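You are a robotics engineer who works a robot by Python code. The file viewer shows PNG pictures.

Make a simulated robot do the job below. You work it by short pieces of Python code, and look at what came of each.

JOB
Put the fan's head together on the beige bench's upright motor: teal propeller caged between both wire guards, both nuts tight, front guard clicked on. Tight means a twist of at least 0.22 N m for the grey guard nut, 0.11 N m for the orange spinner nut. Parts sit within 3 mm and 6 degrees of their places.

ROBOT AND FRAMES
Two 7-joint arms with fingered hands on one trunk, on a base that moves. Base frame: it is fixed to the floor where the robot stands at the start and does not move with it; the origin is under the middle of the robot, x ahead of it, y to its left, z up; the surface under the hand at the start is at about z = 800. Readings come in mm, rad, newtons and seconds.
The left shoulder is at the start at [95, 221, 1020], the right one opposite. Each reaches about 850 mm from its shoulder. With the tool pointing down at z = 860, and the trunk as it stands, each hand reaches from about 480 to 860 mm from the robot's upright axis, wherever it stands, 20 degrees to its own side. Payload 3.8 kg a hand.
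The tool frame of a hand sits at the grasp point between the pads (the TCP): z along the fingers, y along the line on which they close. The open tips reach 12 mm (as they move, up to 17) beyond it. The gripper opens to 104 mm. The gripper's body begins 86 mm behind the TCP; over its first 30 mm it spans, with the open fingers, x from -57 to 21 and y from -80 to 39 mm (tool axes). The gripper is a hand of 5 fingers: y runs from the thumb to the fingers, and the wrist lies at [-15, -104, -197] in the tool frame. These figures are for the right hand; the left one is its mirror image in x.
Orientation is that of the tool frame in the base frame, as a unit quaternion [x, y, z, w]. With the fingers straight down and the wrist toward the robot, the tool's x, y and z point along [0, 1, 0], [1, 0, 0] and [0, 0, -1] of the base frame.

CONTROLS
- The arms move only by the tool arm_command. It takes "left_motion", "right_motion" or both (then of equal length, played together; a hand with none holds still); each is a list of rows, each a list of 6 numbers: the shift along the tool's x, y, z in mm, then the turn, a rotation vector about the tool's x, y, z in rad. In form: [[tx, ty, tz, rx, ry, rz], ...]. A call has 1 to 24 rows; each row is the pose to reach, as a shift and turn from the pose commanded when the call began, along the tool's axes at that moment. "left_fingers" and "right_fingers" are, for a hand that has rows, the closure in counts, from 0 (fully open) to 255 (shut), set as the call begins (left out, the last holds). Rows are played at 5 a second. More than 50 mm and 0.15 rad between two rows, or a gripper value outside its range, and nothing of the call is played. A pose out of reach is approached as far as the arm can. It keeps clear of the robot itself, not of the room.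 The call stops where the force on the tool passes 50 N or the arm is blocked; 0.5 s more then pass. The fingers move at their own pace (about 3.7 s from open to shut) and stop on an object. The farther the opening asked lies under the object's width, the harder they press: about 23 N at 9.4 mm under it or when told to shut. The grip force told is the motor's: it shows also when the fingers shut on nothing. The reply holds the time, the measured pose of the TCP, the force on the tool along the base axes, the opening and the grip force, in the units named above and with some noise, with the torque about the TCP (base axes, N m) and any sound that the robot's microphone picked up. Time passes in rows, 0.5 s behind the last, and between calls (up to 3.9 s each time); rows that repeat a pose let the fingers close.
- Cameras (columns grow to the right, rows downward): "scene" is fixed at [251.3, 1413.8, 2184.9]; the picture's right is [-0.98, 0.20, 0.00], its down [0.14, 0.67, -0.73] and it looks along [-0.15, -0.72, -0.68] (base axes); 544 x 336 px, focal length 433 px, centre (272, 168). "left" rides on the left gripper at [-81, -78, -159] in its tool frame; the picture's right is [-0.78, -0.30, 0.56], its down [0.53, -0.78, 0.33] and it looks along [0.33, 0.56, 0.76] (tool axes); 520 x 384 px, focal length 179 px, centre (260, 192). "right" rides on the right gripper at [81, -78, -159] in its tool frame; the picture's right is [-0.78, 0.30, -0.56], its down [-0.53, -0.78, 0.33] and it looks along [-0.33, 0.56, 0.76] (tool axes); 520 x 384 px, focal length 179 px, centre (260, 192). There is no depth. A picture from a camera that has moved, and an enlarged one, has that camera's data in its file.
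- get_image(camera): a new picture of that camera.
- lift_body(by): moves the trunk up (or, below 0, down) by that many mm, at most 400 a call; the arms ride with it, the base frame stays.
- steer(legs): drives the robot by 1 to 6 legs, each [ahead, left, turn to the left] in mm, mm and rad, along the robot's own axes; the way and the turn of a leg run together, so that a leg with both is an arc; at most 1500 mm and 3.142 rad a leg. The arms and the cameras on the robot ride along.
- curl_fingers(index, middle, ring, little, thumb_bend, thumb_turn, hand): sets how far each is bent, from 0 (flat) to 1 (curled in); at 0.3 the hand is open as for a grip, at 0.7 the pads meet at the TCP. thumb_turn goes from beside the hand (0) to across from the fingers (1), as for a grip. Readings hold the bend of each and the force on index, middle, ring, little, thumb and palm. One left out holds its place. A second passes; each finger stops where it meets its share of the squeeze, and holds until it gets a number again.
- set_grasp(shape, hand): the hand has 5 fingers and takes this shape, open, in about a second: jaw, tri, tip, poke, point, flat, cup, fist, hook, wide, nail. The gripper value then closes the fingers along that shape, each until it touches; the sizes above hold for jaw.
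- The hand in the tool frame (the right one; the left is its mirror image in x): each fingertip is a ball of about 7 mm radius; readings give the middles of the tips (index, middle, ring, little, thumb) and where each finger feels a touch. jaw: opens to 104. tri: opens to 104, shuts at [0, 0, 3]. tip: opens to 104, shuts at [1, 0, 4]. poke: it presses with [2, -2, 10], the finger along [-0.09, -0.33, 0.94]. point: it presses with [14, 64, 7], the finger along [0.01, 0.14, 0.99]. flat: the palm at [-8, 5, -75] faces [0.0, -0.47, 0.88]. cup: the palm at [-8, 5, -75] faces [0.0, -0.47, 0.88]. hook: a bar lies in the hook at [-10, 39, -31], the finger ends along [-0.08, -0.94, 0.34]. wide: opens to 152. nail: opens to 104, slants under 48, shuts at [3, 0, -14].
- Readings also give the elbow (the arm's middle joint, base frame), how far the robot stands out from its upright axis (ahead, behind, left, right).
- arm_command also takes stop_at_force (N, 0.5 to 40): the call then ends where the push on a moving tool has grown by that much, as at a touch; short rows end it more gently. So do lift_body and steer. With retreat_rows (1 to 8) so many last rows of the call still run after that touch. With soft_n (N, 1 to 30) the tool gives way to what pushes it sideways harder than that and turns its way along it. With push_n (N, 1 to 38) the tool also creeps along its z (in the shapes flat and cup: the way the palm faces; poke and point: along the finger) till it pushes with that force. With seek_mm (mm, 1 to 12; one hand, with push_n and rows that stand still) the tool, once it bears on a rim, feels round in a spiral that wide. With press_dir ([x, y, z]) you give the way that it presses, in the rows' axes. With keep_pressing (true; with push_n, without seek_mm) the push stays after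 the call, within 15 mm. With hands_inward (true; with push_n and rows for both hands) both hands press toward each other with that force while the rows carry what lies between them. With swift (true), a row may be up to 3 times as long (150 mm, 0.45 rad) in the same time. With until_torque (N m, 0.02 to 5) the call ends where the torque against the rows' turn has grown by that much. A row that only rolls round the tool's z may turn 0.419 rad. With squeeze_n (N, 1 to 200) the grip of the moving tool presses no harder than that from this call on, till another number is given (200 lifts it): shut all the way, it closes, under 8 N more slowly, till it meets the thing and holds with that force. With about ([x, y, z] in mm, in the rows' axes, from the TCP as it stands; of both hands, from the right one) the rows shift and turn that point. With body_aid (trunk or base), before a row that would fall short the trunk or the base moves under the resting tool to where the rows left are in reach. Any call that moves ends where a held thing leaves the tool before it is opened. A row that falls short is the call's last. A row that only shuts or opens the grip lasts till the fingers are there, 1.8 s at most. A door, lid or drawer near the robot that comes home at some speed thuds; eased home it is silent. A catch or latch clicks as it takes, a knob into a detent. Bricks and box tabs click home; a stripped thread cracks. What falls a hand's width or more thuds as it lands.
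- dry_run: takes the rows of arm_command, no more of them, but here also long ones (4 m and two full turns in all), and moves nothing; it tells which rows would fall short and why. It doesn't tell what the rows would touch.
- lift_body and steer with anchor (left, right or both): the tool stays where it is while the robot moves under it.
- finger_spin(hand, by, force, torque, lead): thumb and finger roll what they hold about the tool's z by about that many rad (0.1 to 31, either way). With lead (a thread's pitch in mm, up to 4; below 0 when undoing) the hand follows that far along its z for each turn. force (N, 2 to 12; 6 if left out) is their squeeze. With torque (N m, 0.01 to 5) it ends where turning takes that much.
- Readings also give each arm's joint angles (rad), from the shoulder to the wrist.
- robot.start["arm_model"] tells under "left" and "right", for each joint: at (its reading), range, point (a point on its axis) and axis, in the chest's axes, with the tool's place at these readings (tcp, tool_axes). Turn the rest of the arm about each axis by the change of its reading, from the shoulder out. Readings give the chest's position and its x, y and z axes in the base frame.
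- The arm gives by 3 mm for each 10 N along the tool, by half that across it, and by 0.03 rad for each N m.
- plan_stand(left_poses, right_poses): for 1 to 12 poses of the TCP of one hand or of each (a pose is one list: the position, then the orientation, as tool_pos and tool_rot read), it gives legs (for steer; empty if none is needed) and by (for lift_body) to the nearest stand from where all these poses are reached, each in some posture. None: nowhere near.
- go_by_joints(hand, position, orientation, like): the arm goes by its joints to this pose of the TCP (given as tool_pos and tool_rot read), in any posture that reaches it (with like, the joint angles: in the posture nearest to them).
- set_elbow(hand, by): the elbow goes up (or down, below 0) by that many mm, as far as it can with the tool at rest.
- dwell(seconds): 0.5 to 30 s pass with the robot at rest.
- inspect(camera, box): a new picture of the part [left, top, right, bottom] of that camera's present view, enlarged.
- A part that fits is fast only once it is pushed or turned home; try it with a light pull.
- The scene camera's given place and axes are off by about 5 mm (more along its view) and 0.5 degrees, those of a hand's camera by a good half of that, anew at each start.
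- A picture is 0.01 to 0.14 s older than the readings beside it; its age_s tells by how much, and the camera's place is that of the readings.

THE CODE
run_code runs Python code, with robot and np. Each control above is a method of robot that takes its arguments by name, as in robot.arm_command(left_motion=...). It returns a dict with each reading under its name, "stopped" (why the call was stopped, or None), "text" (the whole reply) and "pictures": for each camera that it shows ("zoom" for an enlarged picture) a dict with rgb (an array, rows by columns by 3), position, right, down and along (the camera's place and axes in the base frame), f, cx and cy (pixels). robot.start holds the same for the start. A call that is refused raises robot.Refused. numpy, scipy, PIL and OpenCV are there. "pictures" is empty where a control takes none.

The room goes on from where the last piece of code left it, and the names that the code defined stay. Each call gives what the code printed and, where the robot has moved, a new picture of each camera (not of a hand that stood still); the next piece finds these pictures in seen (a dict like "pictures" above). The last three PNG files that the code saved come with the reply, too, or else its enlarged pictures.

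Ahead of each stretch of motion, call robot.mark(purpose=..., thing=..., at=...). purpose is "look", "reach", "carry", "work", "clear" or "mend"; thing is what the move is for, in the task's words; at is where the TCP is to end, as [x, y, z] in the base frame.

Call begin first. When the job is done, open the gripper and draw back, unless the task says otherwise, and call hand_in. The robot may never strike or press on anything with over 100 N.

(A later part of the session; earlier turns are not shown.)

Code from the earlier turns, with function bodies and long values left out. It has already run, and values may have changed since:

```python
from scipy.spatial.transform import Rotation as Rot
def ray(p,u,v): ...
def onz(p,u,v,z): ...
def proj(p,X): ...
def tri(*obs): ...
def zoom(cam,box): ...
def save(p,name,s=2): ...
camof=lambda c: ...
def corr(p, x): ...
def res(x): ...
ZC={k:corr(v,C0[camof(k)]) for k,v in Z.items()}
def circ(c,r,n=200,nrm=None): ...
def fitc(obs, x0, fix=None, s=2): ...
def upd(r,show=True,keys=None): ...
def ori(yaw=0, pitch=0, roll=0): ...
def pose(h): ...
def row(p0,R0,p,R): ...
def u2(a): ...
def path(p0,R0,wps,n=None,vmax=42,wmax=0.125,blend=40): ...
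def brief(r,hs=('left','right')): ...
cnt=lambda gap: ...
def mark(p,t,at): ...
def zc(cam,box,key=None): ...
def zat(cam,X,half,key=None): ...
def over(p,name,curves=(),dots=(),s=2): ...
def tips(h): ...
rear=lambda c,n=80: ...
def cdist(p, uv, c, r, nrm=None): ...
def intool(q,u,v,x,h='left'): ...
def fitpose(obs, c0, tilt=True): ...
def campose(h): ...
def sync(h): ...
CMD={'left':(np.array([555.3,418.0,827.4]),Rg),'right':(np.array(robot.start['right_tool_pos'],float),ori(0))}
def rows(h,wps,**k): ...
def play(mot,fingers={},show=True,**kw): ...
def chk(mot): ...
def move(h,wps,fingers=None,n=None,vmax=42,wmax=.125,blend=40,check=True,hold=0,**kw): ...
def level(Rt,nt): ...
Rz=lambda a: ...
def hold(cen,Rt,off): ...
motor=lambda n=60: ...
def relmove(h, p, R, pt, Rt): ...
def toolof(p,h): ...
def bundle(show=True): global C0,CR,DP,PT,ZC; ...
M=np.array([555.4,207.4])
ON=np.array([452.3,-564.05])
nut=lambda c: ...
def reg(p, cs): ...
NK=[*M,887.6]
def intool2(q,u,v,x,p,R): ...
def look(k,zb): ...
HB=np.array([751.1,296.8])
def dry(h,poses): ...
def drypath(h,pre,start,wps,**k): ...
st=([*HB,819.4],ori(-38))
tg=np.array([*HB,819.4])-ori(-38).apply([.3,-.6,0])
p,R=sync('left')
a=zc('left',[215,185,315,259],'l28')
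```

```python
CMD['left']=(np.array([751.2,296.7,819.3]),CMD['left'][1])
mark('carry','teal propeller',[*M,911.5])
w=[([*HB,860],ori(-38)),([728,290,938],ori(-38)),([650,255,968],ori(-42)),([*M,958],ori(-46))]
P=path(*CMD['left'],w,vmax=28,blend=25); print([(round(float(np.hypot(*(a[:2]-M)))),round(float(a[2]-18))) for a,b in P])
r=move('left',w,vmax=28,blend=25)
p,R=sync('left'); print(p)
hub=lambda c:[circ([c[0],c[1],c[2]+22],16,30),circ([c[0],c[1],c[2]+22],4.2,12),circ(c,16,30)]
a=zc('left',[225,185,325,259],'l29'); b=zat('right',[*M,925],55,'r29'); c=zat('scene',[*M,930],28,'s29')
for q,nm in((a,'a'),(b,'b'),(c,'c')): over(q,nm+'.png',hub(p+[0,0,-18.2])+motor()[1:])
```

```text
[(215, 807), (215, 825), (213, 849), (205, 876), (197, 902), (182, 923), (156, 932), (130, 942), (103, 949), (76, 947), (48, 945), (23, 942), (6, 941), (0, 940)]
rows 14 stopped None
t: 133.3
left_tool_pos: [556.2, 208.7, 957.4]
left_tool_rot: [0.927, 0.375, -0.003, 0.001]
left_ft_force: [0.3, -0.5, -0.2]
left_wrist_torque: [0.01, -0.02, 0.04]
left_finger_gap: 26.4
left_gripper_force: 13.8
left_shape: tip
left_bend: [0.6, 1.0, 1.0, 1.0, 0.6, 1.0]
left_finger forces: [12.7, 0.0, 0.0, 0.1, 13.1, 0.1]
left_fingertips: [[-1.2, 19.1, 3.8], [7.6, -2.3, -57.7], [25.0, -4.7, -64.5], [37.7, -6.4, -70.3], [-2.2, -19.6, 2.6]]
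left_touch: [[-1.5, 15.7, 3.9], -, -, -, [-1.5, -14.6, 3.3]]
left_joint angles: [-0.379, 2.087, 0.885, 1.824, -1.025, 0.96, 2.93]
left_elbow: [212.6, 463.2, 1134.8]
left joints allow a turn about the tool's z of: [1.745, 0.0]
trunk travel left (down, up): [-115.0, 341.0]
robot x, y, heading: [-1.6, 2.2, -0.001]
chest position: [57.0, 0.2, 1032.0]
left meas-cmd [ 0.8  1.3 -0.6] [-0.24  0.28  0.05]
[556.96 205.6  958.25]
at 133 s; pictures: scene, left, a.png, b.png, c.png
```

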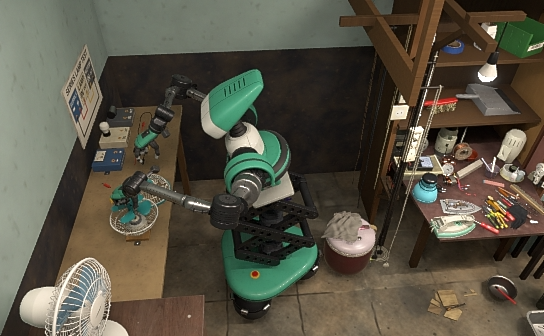

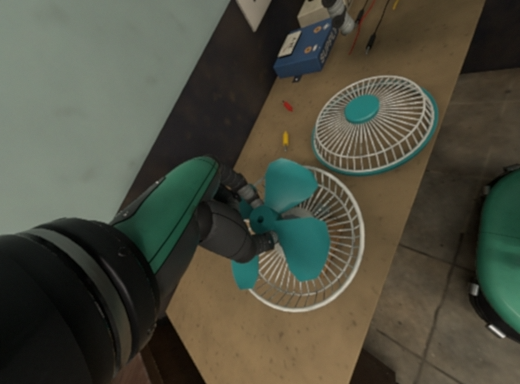

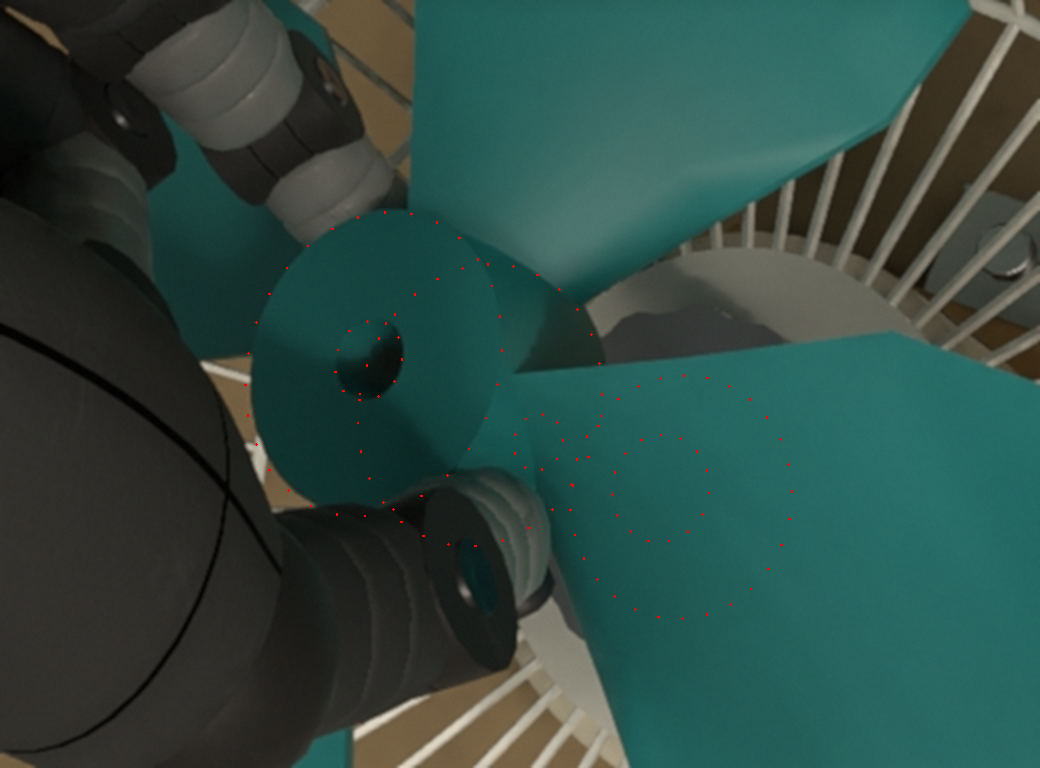

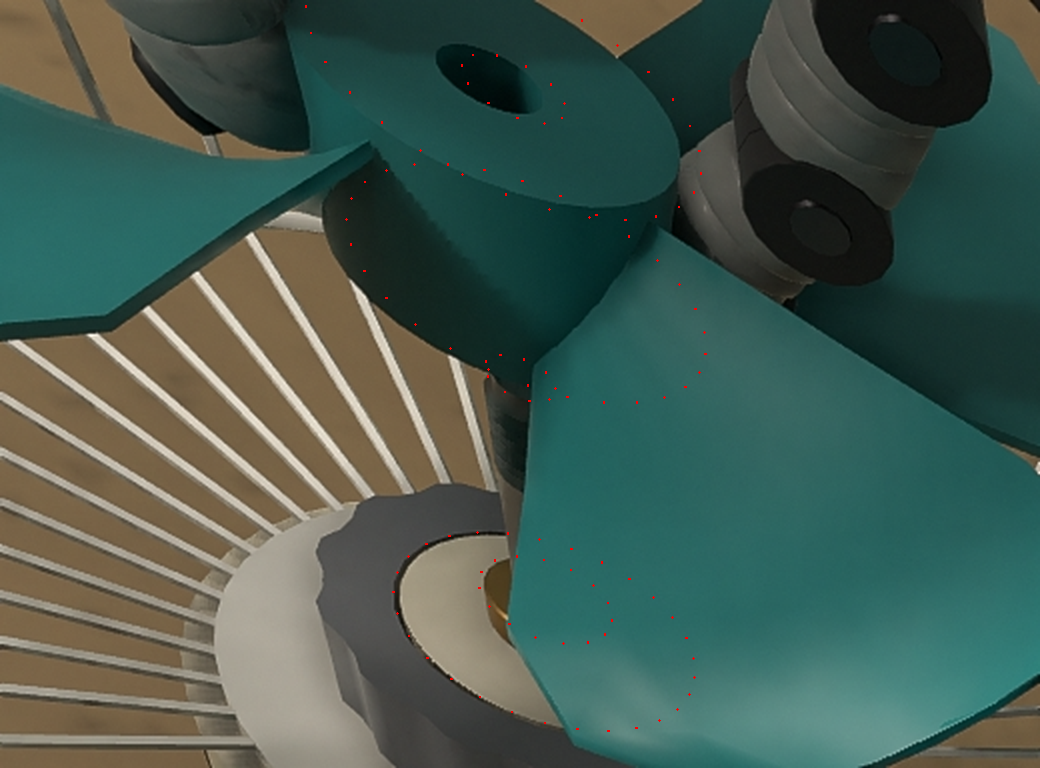

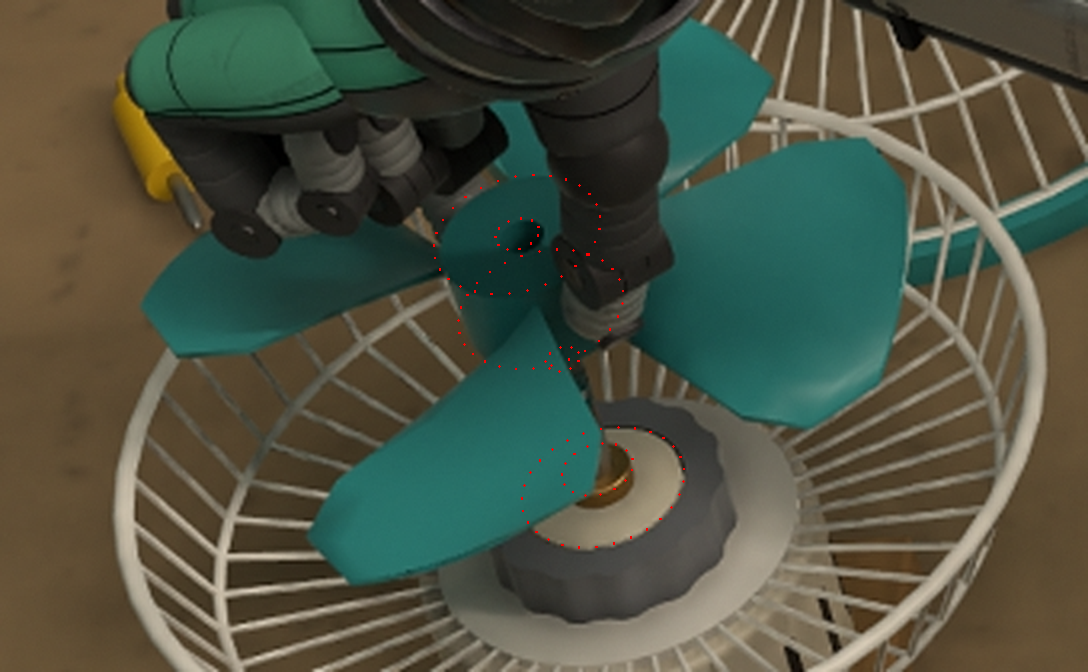

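```python
qb=reg(ZC['r29'],[(NK,16.05,[(400,600),(420,556),(470,535),(431,656),(490,700),(550,725)]),([*M,874.7],36.05,[(214,640),(235,565),(290,524),(240,730)])])
qc=dict(ZC['s29']); qc['position']=qc['position']+[-.11,.09,-.25]
ob=[(qb,22,16.03,[(290,20),(320,75),(380,128),(450,170),(520,197),(590,208),(650,200),(678,165),(665,112),(620,58),(560,15)]),
(qb,22,4.2,[(436,60),(462,44),(510,62),(542,98),(520,114),(470,96)]),
(qb,0,16.03,[(323,210),(340,260),(390,315),(450,357),(510,386)]),
(qc,22,16.03,[(440,245),(460,207),(510,179),(545,176),(460,287),(500,297),(545,286)]),(qc,22,4.2,[(543,232),(520,255),(528,220)])]
c,n=fitpose(ob,[555,208,940,0.001,0.001]); print(M-c[:2])
ob=[(ZC['l29'],22,16.03,[(250,380),(275,285),(330,228),(400,209),(460,237),(492,290),(500,345),(480,425),(285,482),(258,435)]),(ZC['l29'],22,4.2,[(403,355),(370,399),(337,365),(378,317)]),(ZC['l29'],0,16.03,[(585,305),(600,335),(606,360)])]
fitpose(ob,[555,208,940,0.001,0.001]);
```

```text
reg [-0.23  0.66  0.05]
centre [554.83 206.85 940.4 ] tilt deg [0.88 0.99] rms px 1.09
[0.57 0.55]
centre [556.3  204.57 940.07] tilt deg [1.67 2.04] rms px 0.3
at 133 s; pictures: none, as the robot has not moved
```

```python
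p0,R0=CMD['left']
ax=np.cross(n,[0,0,1]); dR=Rot.from_rotvec(ax*1.1)
tg=np.array([*M,928.5])+dR.apply(p0-c)
print(tg-p0)
r=move('left',[(tg,dR*R0)],n=3)
b=zat('right',[*M,922],55,'r30'); c_=zat('scene',[*M,925],18,'s30')
for q,nm in((b,'b'),(c_,'c')): over(q,nm+'.png',hub(np.array([*M,928.5]))+motor()[1:2])
```

```text
[  0.27   0.22 -11.88]
rows 3 stopped None
t: 134.3
left_tool_pos: [554.8, 208.3, 944.8]
left_tool_rot: [0.927, 0.375, 0.01, -0.004]
left_ft_force: [-0.1, 0.0, -1.4]
left_wrist_torque: [0.01, -0.03, -0.04]
left_finger_gap: 26.4
left_gripper_force: 13.9
left_shape: tip
left_bend: [0.6, 1.0, 1.0, 1.0, 0.6, 1.0]
left_finger forces: [12.8, 0.0, 0.0, 0.1, 12.9, 0.0]
left_fingertips: [[-1.2, 19.1, 3.8], [7.6, -2.3, -57.7], [25.0, -4.7, -64.5], [37.7, -6.4, -70.3], [-2.2, -19.6, 2.6]]
left_touch: [[-2.3, 13.9, 4.1], -, -, -, [-1.2, -15.0, 2.9]]
left_joint angles: [-0.375, 2.08, 0.859, 1.855, -1.07, 0.925, 2.943]
left_elbow: [212.1, 466.0, 1132.1]
left joints allow a turn about the tool's z of: [1.745, 0.0]
trunk travel left (down, up): [-115.0, 341.0]
robot x, y, heading: [-1.6, 2.2, -0.001]
chest position: [56.9, 0.2, 1032.0]
left meas-cmd [-0.87  0.68 -1.32] [-0.23  0.08  0.05]
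at 134 s; pictures: scene, left, b.png, c.png
```

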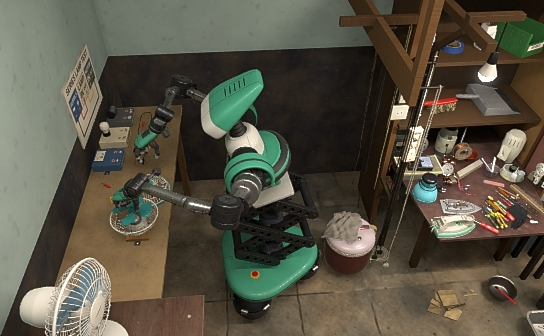

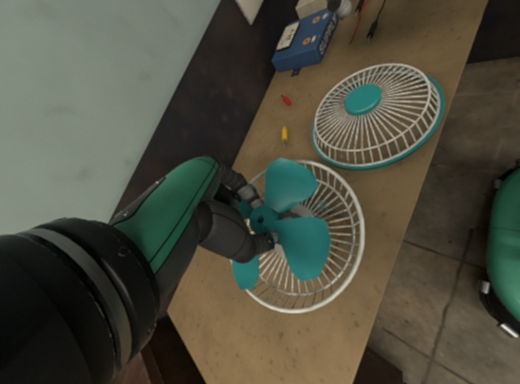

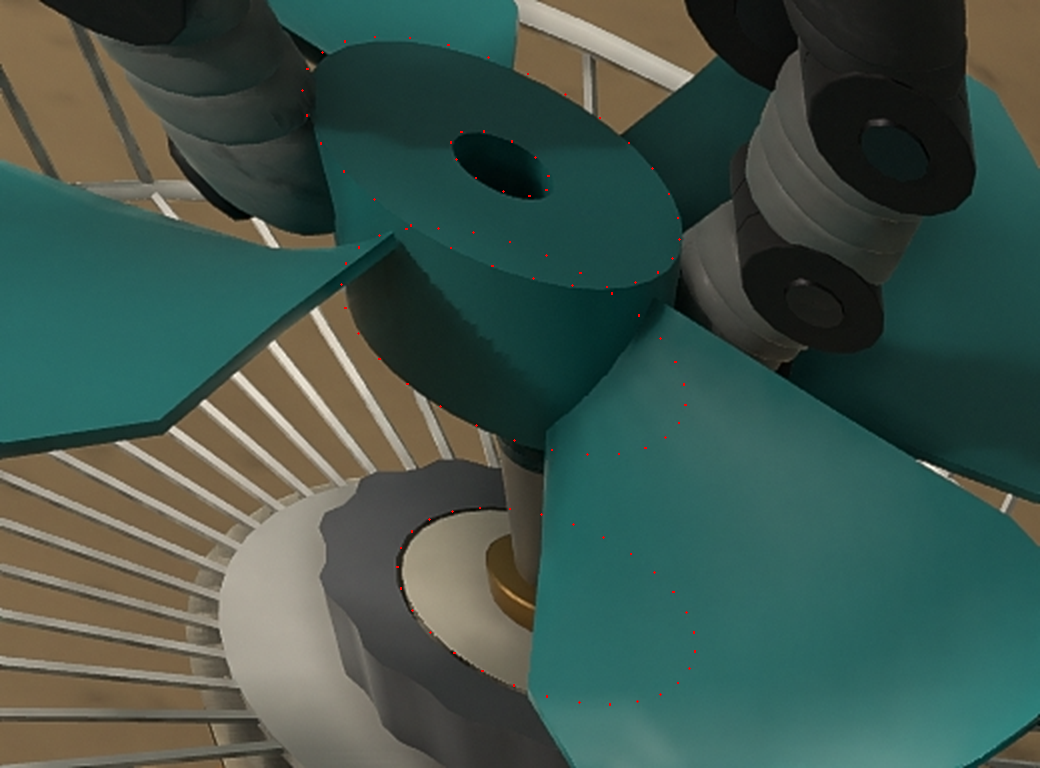

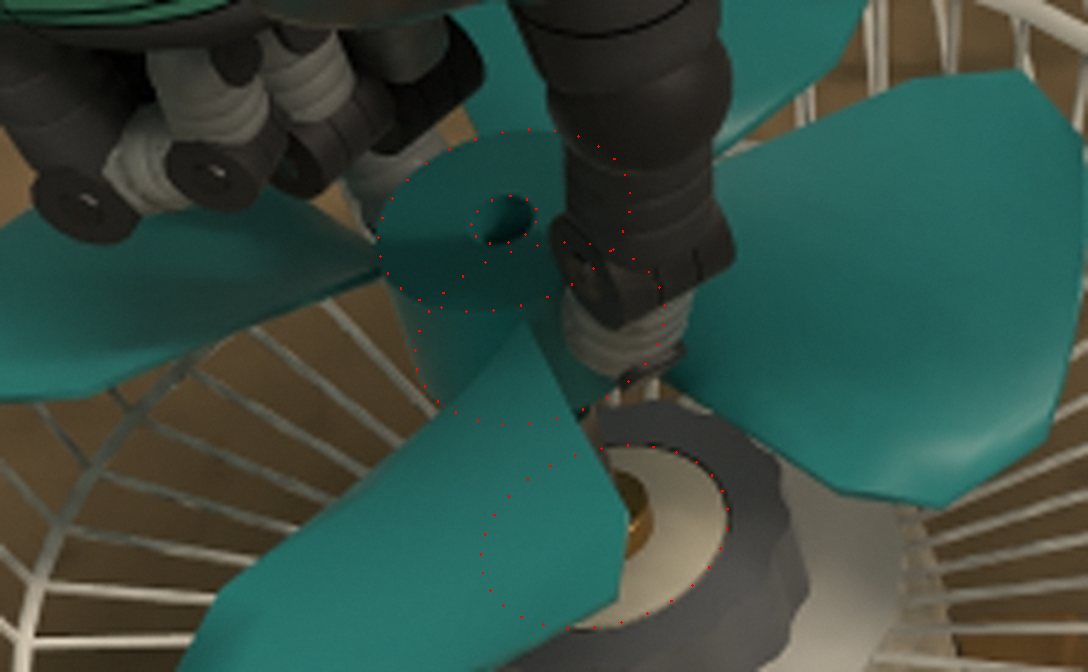

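```python
p0,R0=CMD['left']
r=move('left',[(p0+[0,0,-37.5],R0)],n=8,stop_at_force=4)
p,R=sync('left'); print(p)
b=zat('right',[*M,912],55,'r31'); c_=zat('scene',[*M,915],18,'s31')
for q,nm in((b,'b'),(c_,'c')): over(q,nm+'.png',hub(np.array([*M,893]))+motor()[3:])
```

```text
rows 8 stopped None
t: 136.4
left_tool_pos: [556.0, 206.2, 910.2]
left_tool_rot: [0.927, 0.375, 0.01, -0.004]
left_ft_force: [-0.3, 0.1, 1.8]
left_wrist_torque: [-0.02, 0.02, 0.0]
left_finger_gap: 26.5
left_gripper_force: 13.7
left_shape: tip
left_bend: [0.61, 1.0, 1.0, 1.0, 0.6, 1.0]
left_finger forces: [12.8, 0.1, 0.0, 0.1, 14.3, 0.0]
left_fingertips: [[-1.2, 19.1, 3.8], [7.6, -2.3, -57.7], [25.0, -4.7, -64.5], [37.7, -6.4, -70.3], [-0.9, -19.5, 2.9]]
left_touch: [[-2.0, 14.7, 3.5], -, -, -, [0.1, -16.4, 2.2]]
left_joint angles: [-0.408, 2.07, 0.808, 1.895, -1.115, 0.841, 2.95]
left_elbow: [213.4, 465.3, 1124.7]
left joints allow a turn about the tool's z of: [1.745, 0.0]
trunk travel left (down, up): [-115.0, 341.0]
robot x, y, heading: [-1.6, 2.2, -0.001]
chest position: [56.5, 0.2, 1032.1]
left meas-cmd [ 0.33 -1.42  1.58] [-0.23  0.08  0.05]
[555.53 206.63 911.63]
at 136 s; pictures: scene, left, b.png, c.png
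```

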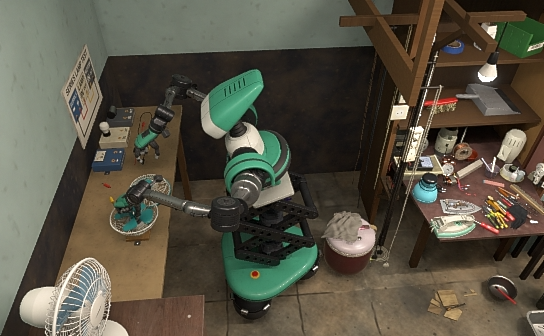

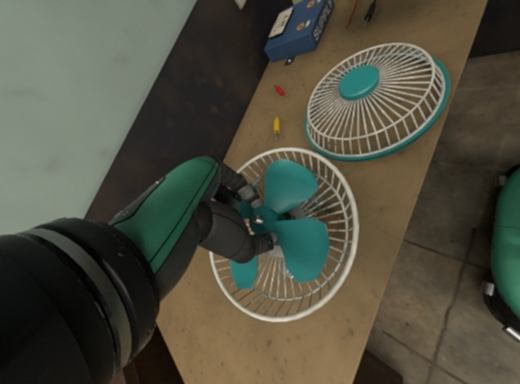

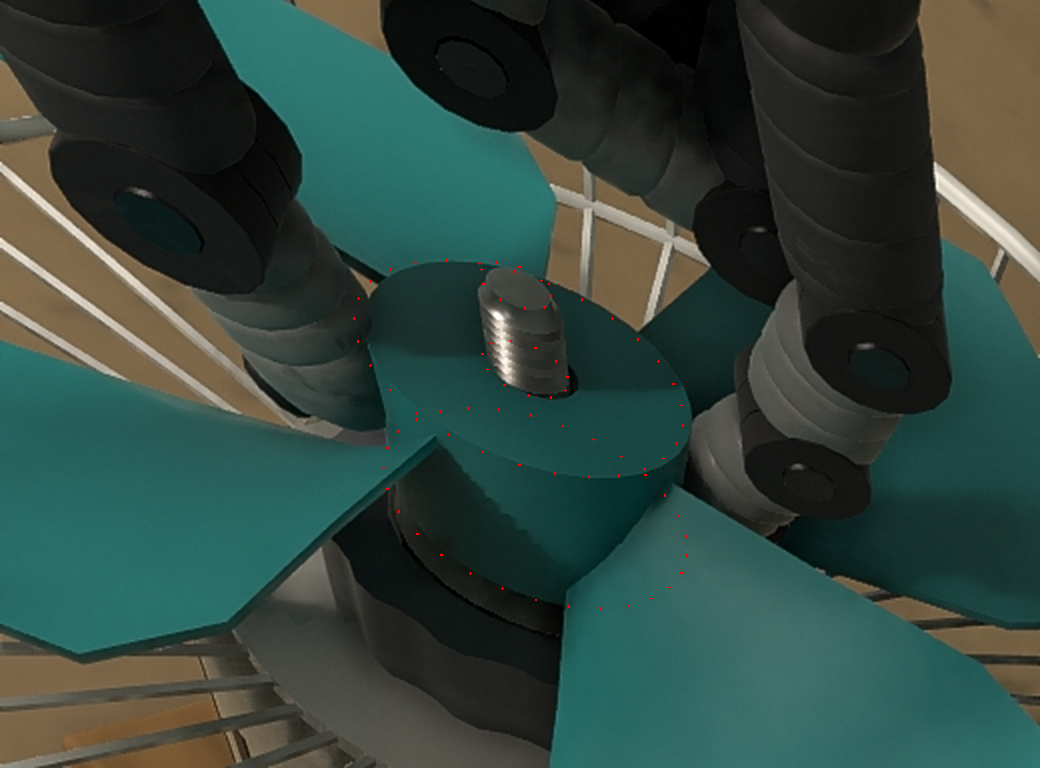

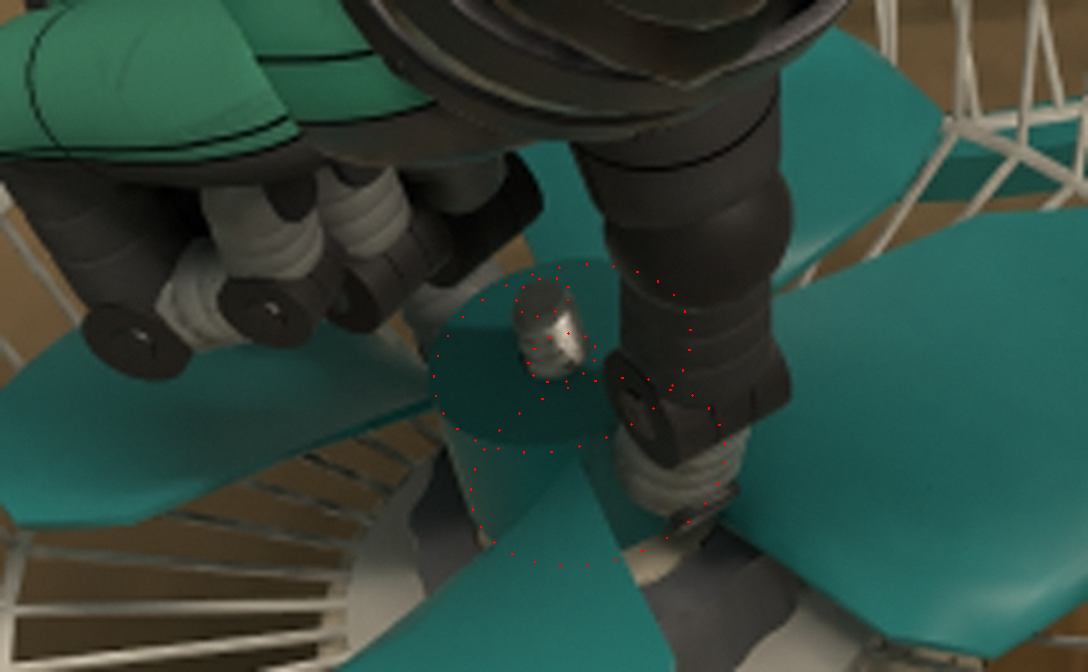

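```python
p0,R0=CMD['left']
w=[(p0+[0,0,55],R0),([465,375,975],ori(-52,25))]
chk({'left':rows('left',w,vmax=30,blend=25)})
mark('clear','teal propeller',w[-1][0])
r=play({'left':[[0,0,-2,0,0,0]]},{'left':cnt(41)},show=False); print(r['left_finger_gap'],r['left_finger forces'],r['stopped'],r['t'])
if r['left_finger_gap']<35:
    r=play({'left':[[0]*6]},{'left':cnt(41)},show=False); print(r['left_finger_gap'],r['left_finger forces'])
r=move('left',w,vmax=30,blend=25)
b=zat('right',[*M,912],95,'r32'); c_=zat('scene',[*M,905],30,'s32'); a=zat('left',[*M,912],55,'l32')
for q,nm in((a,'a'),(b,'b'),(c_,'c')): over(q,nm+'.png',hub(np.array([*M,893]))[:1]+motor()[3:])
```

```text
30.3 [1.0, 0.0, 0.0, 0.0, 0.5, 0.0] None 137.1
42.1 [0.1, 0.0, 0.0, 0.1, 0.0, 0.0]
rows 10 stopped None
t: 140.4
left_tool_pos: [463.3, 375.6, 973.5]
left_tool_rot: [0.922, 0.32, 0.072, 0.204]
left_ft_force: [0.1, 1.5, -0.5]
left_wrist_torque: [-0.01, 0.0, 0.01]
left_finger_gap: 42.0
left_gripper_force: 0.0
left_shape: tip
left_bend: [0.54, 0.93, 0.95, 0.96, 0.54, 1.0]
left_finger forces: [0.1, 0.0, 0.1, 0.0, 0.0, 0.0]
left_fingertips: [[0.0, 27.5, 4.3], [7.6, -4.0, -48.2], [25.9, -6.4, -55.8], [35.9, -7.8, -62.9], [0.0, -28.9, 3.1]]
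left_joint angles: [-0.192, 1.246, 0.979, 1.874, -0.958, 1.3, 2.379]
left_elbow: [77.0, 505.2, 951.4]
left joints allow a turn about the tool's z of: [5.585, -0.524]
trunk travel left (down, up): [-115.0, 341.0]
robot x, y, heading: [-1.6, 2.2, -0.001]
chest position: [56.4, -1.2, 1032.6]
left meas-cmd [-1.7  0.6 -1.5] [ 0.08 -0.1   0.31]
at 140 s; pictures: scene, left, a.png, b.png, c.png
```

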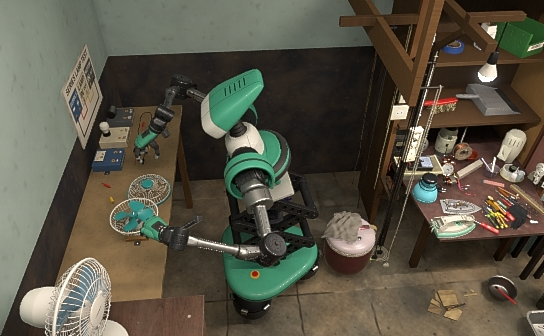

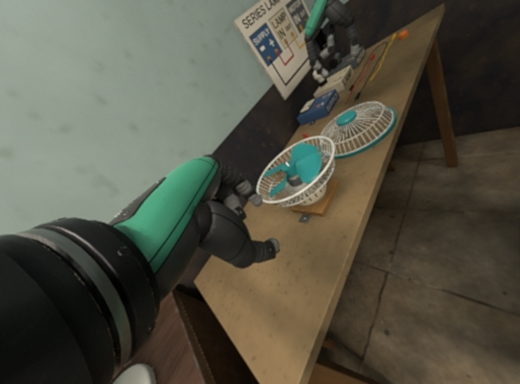

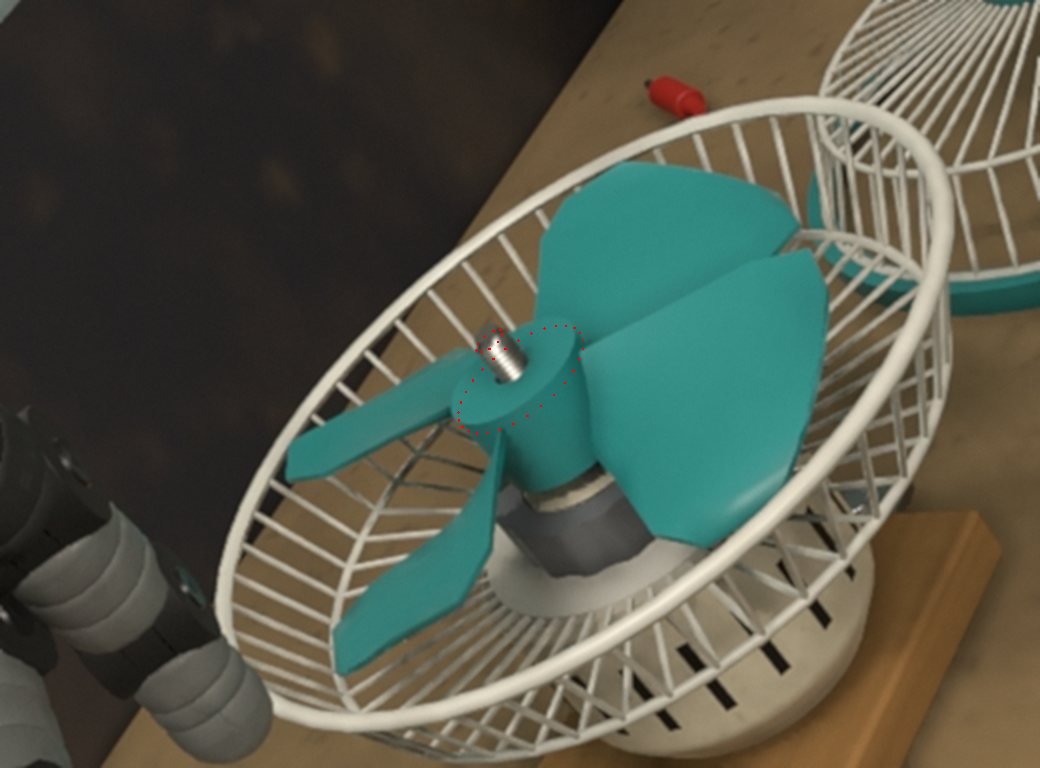

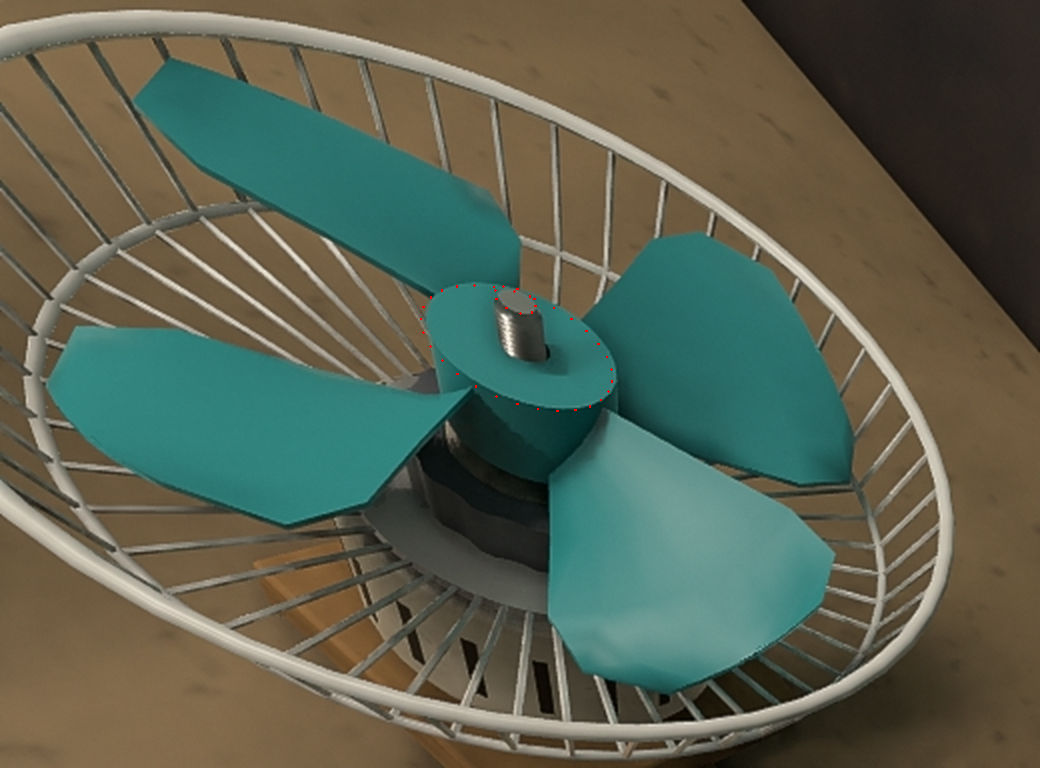

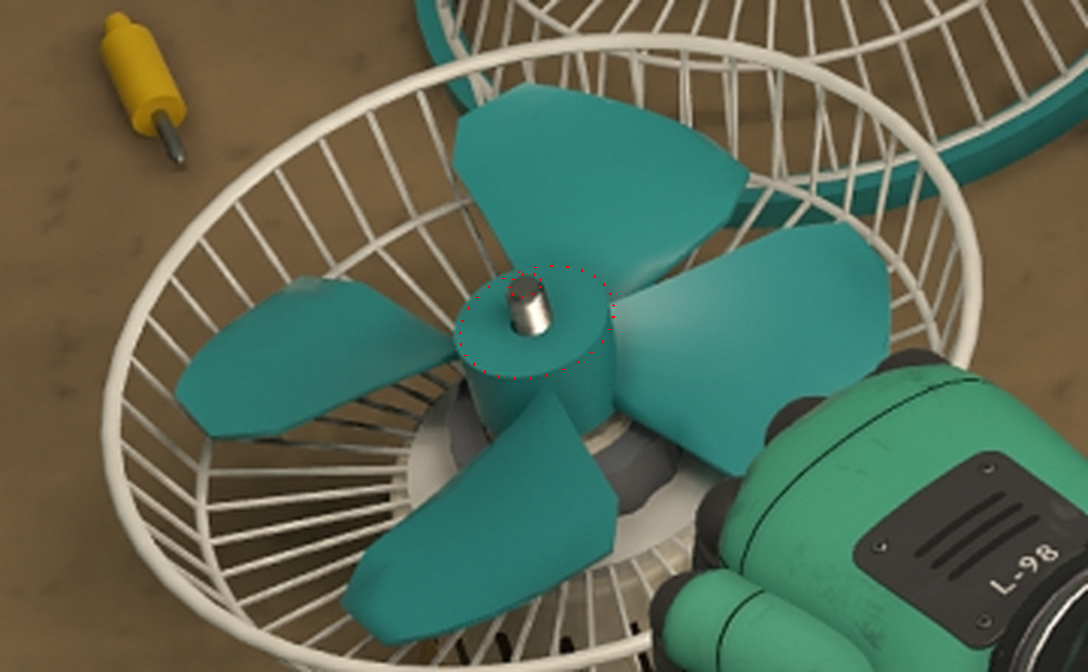

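```python
mark('reach','orange spinner nut',[*ON,813])
r=move('right',[([456,-520,905],ori(-42)),([*ON,848],ori(-48))],fingers=cnt(43),vmax=42)
p,R=sync('right'); print(p)
a=zat('right',[*ON,822],46,'r33'); over(a,'a.png',[circ([*ON,801.2],14.5,30),circ([*ON,813.8],14.5,30)],tips('right'))
```

```text
rows 16 stopped None
t: 144.5
right_tool_pos: [448.7, -564.3, 845.7]
right_tool_rot: [0.934, 0.358, -0.003, -0.001]
right_ft_force: [0.2, -0.5, -0.5]
right_wrist_torque: [-0.01, 0.01, -0.01]
right_finger_gap: 43.4
right_gripper_force: 0.2
right_shape: tip
right_bend: [0.53, 0.93, 0.95, 0.96, 0.53, 1.0]
right_finger forces: [0.0, 0.0, 0.1, 0.0, 0.0, 0.0]
right_fingertips: [[1.0, 27.9, 3.3], [-9.1, -3.8, -46.9], [-25.1, -6.6, -54.8], [-36.2, -8.3, -62.1], [0.6, -30.7, 3.9]]
right_joint angles: [1.923, 1.857, -1.545, 1.988, 1.045, -1.29, 1.028]
right_elbow: [41.3, -511.5, 1019.8]
right joints allow a turn about the tool's z of: [1.222, -3.142]
trunk travel left (down, up): [-115.0, 341.0]
robot x, y, heading: [-1.6, 2.2, -0.001]
chest position: [57.0, -0.0, 1032.5]
right meas-cmd [-3.6  -0.25 -2.3 ] [-0.02  0.36 -0.06]
[ 448.09 -563.72  844.34]
at 145 s; pictures: scene, right, a.png
```

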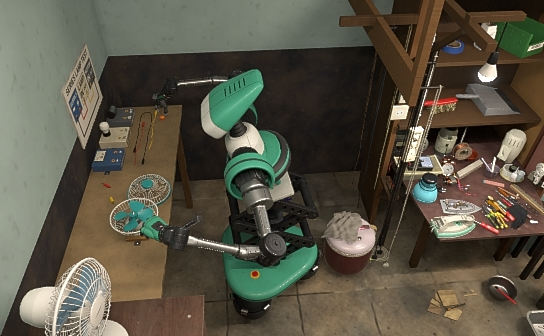

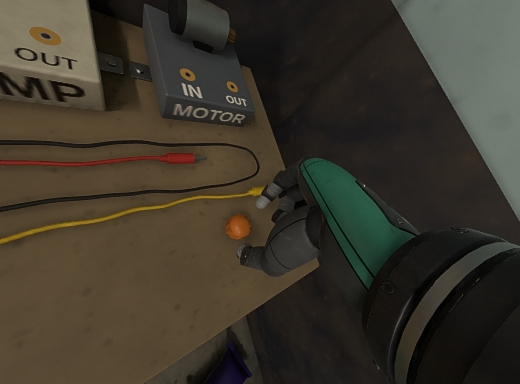

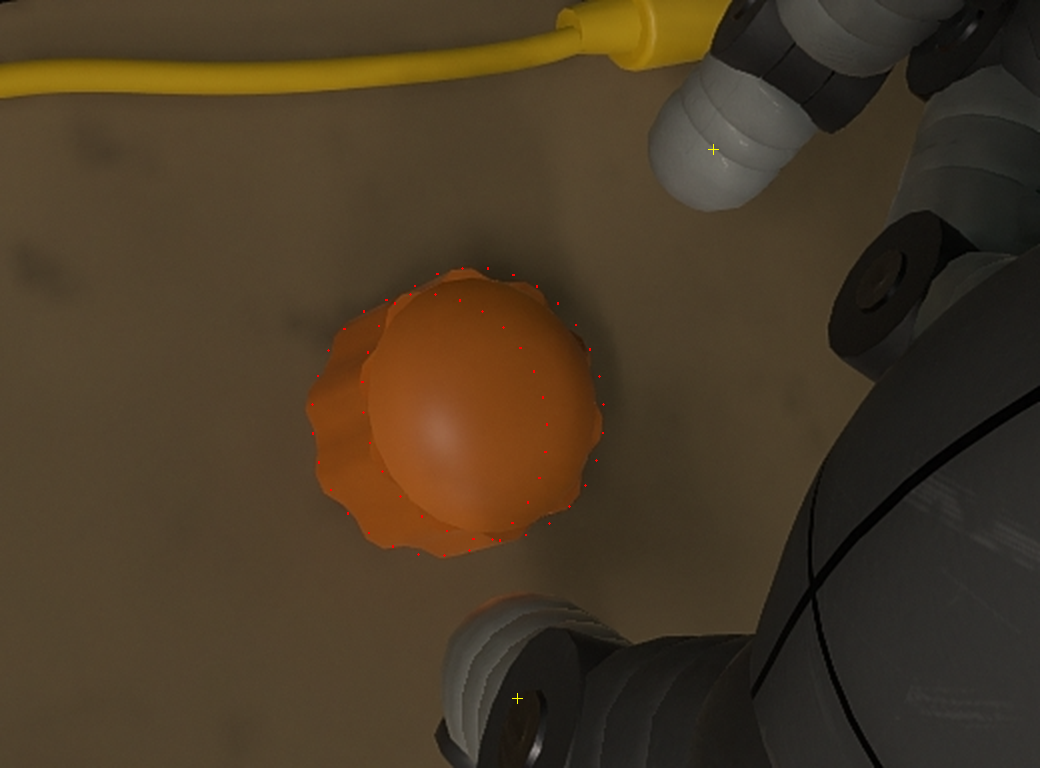

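```python
CMD['right']=(np.array([448.9,-564.2,845.0]),R)
tg=np.array([*ON,812.8])-ori(-48).apply([-.3,-.5,0])
r=move('right',[(tg+[0,0,15],ori(-48)),(tg,ori(-48))],n=5,blend=10,stop_at_force=5)
p,R=sync('right'); print(p)
a=zc('right',[205,185,305,259],'r34'); over(a,'a.png',[circ([*ON,801.2],14.5,30),circ([*ON,813.8],14.5,30)],tips('right'))
```

```text
rows 5 stopped None
t: 146.3
right_tool_pos: [451.8, -562.9, 815.1]
right_tool_rot: [0.934, 0.357, 0.002, 0.001]
right_ft_force: [0.9, 0.8, -0.3]
right_wrist_torque: [-0.04, -0.01, -0.01]
right_finger_gap: 43.4
right_gripper_force: 0.1
right_shape: tip
right_bend: [0.53, 0.93, 0.95, 0.96, 0.53, 1.0]
right_finger forces: [0.1, 0.0, 0.0, 0.0, 0.1, 0.1]
right_fingertips: [[1.0, 27.9, 3.3], [-9.1, -3.8, -46.9], [-25.1, -6.6, -54.8], [-36.2, -8.3, -62.1], [0.6, -30.7, 3.9]]
right_joint angles: [1.927, 1.859, -1.637, 1.991, 0.99, -1.215, 1.08]
right_elbow: [41.7, -507.5, 1014.8]
right joints allow a turn about the tool's z of: [2.269, -3.491]
trunk travel left (down, up): [-115.0, 341.0]
robot x, y, heading: [-1.6, 2.2, -0.001]
chest position: [57.1, -0.0, 1032.2]
right meas-cmd [-1.06  1.32  2.3 ] [-0.02 -0.26 -0.16]
[ 450.42 -564.6   814.32]
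at 146 s; pictures: scene, right, a.png
```

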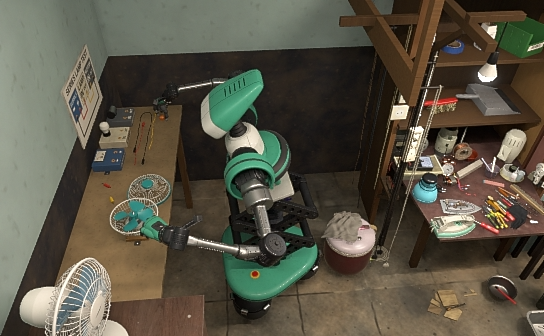

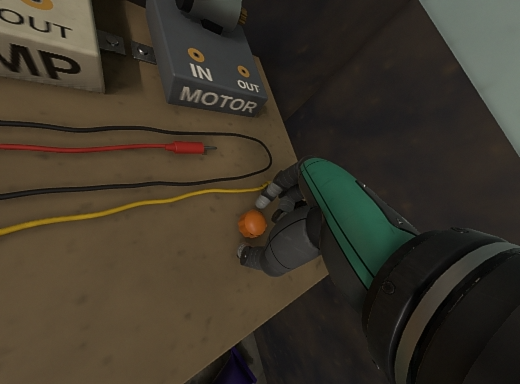

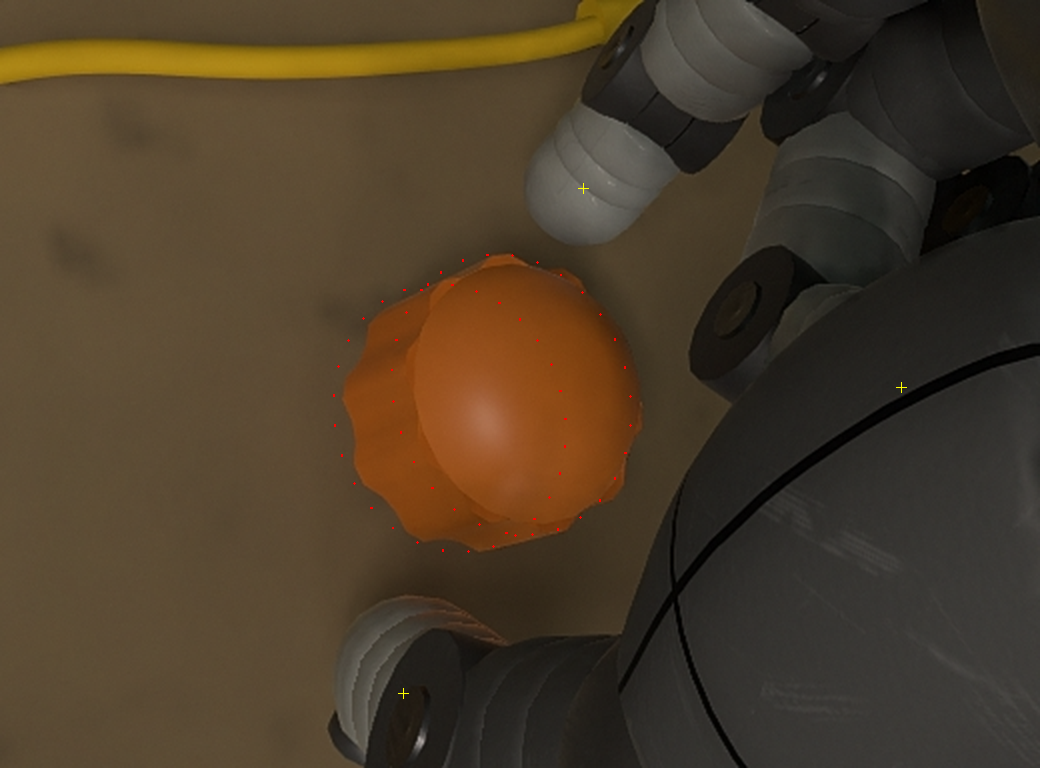

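```python
r=play({'right':[[.9,1.4,1.3,0,0,0]]*5},{'right':255},squeeze_n=10)
p,R=sync('right'); print(p)
a=zc('right',[205,185,305,259],'r35'); over(a,'a.png',[circ([*ON,801.2],14.5,30),circ([*ON,813.8],14.5,30)],tips('right'))
```

```text
rows 5 stopped None
t: 147.8
right_tool_pos: [453.5, -562.4, 813.0]
right_tool_rot: [0.934, 0.357, 0.003, 0.001]
right_ft_force: [0.1, 0.5, -0.1]
right_mean force: [0.07, -0.29, 0.31]
right_wrist_torque: [0.04, 0.0, -0.03]
right_finger_gap: 23.3
right_gripper_force: 10.2
right_shape: tip
right_bend: [0.63, 0.94, 0.97, 0.98, 0.6, 1.0]
right_finger forces: [8.0, 0.0, 0.0, 0.0, 7.9, 0.1]
right_fingertips: [[-0.3, 16.6, 3.7], [-9.7, -4.3, -48.7], [-25.1, -6.8, -58.2], [-35.3, -6.8, -63.6], [-0.2, -19.5, 3.4]]
right_touch: [[-0.5, 11.1, 4.4], -, -, -, [1.7, -14.5, 2.6]]
right_joint angles: [1.925, 1.854, -1.639, 1.988, 0.988, -1.213, 1.084]
right_elbow: [42.2, -506.5, 1015.0]
right joints allow a turn about the tool's z of: [2.269, -3.491]
trunk travel left (down, up): [-115.0, 341.0]
robot x, y, heading: [-1.6, 2.2, -0.001]
chest position: [57.2, -0.1, 1032.2]
right meas-cmd [-0.96  2.26  1.5 ] [ 0.02 -0.36 -0.16]
[ 452.49 -564.42  813.85]
at 148 s; pictures: scene, right, a.png
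```

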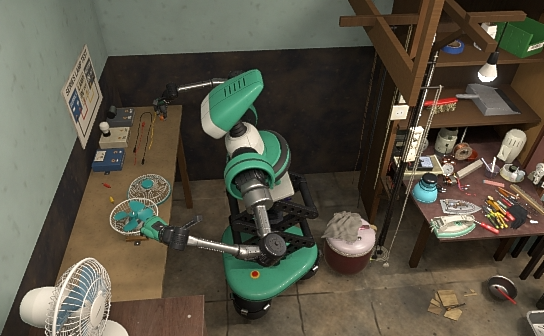

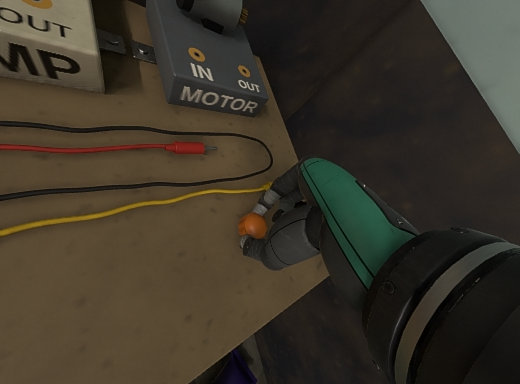

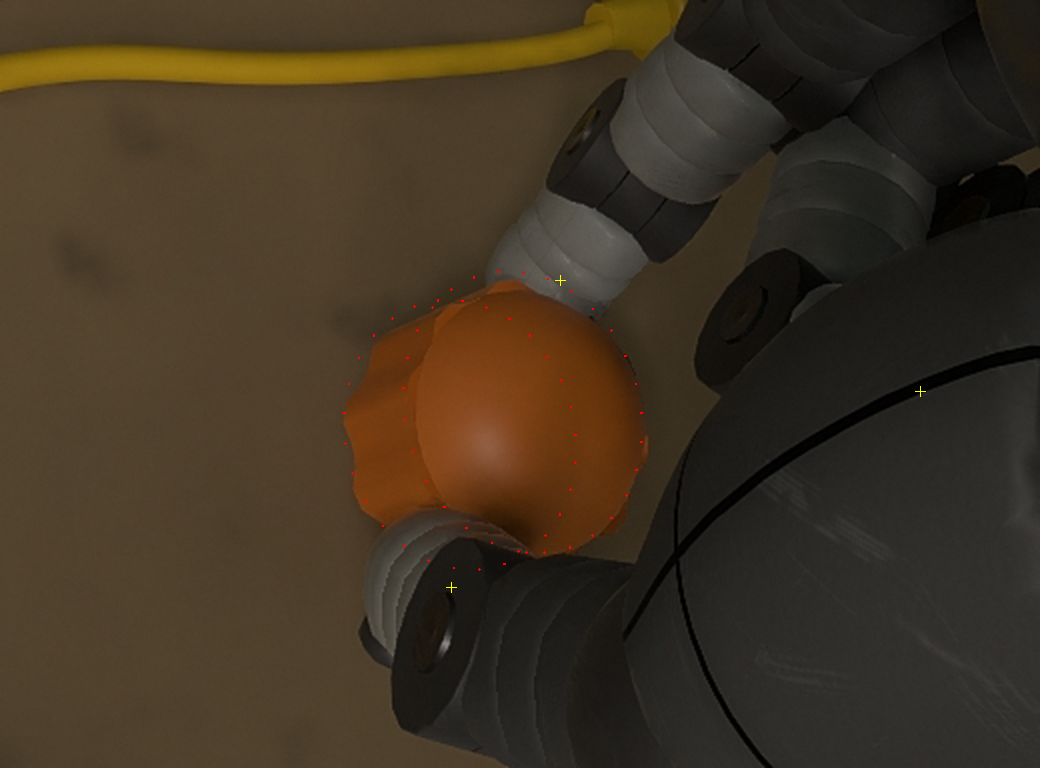

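```python
CMD['right']=(np.array([452.9,-563.5,813.0]),R)
p0=CMD['right'][0]
mark('carry','orange spinner nut',[*M,932])
w=[(p0+[3,15,75],ori(-48)),([520,20,965],ori(25)),([*M,952],ori(45))]
r=move('right',w,vmax=44,wmax=.13,blend=50)
p,R=sync('right'); print(p)
onut=lambda c:[circ([c[0],c[1],c[2]+12.6],14.5,30),circ(c,14.5,30)]
a=zc('right',[200,190,290,257],'r36'); b=zat('left',[*M,930],43,'l36'); c_=zat('scene',[*M,930],16,'s36')
for q,nm in((a,'a'),(b,'b'),(c_,'c')): over(q,nm+'.png',onut(p+R.apply([-.6,-1.2,12]))+motor()[3:]+[circ([*M,915],16,30)])
```

```text
rows 23 stopped None
t: 153.0
right_tool_pos: [553.7, 207.7, 950.6]
right_tool_rot: [0.382, 0.924, -0.002, 0.001]
right_ft_force: [-0.1, -0.2, -0.8]
right_wrist_torque: [-0.01, 0.0, 0.02]
right_finger_gap: 21.1
right_gripper_force: 10.3
right_shape: tip
right_bend: [0.63, 1.0, 1.0, 1.0, 0.61, 1.0]
right_finger forces: [9.2, 0.1, 0.0, 0.0, 9.0, 0.0]
right_fingertips: [[-0.3, 16.6, 3.7], [-9.7, -1.5, -58.6], [-25.9, -5.3, -66.9], [-37.1, -4.8, -71.0], [-1.1, -20.4, 3.0]]
right_touch: [[0.1, 10.6, 3.9], -, -, -, [-0.2, -14.8, 2.4]]
right_joint angles: [2.089, -0.045, -1.443, 1.229, 1.408, -1.194, 0.55]
right_elbow: [379.5, -177.3, 1087.7]
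right joints allow a turn about the tool's z of: [1.047, -1.047]
trunk travel left (down, up): [-115.0, 341.0]
robot x, y, heading: [-1.6, 2.2, -0.001]
chest position: [57.4, 0.9, 1031.8]
right meas-cmd [-1.7  0.3 -1.4] [-0.26 -0.02  0.08]
[555.76 206.74 950.66]
at 153 s; pictures: scene, right, a.png, b.png, c.png
```

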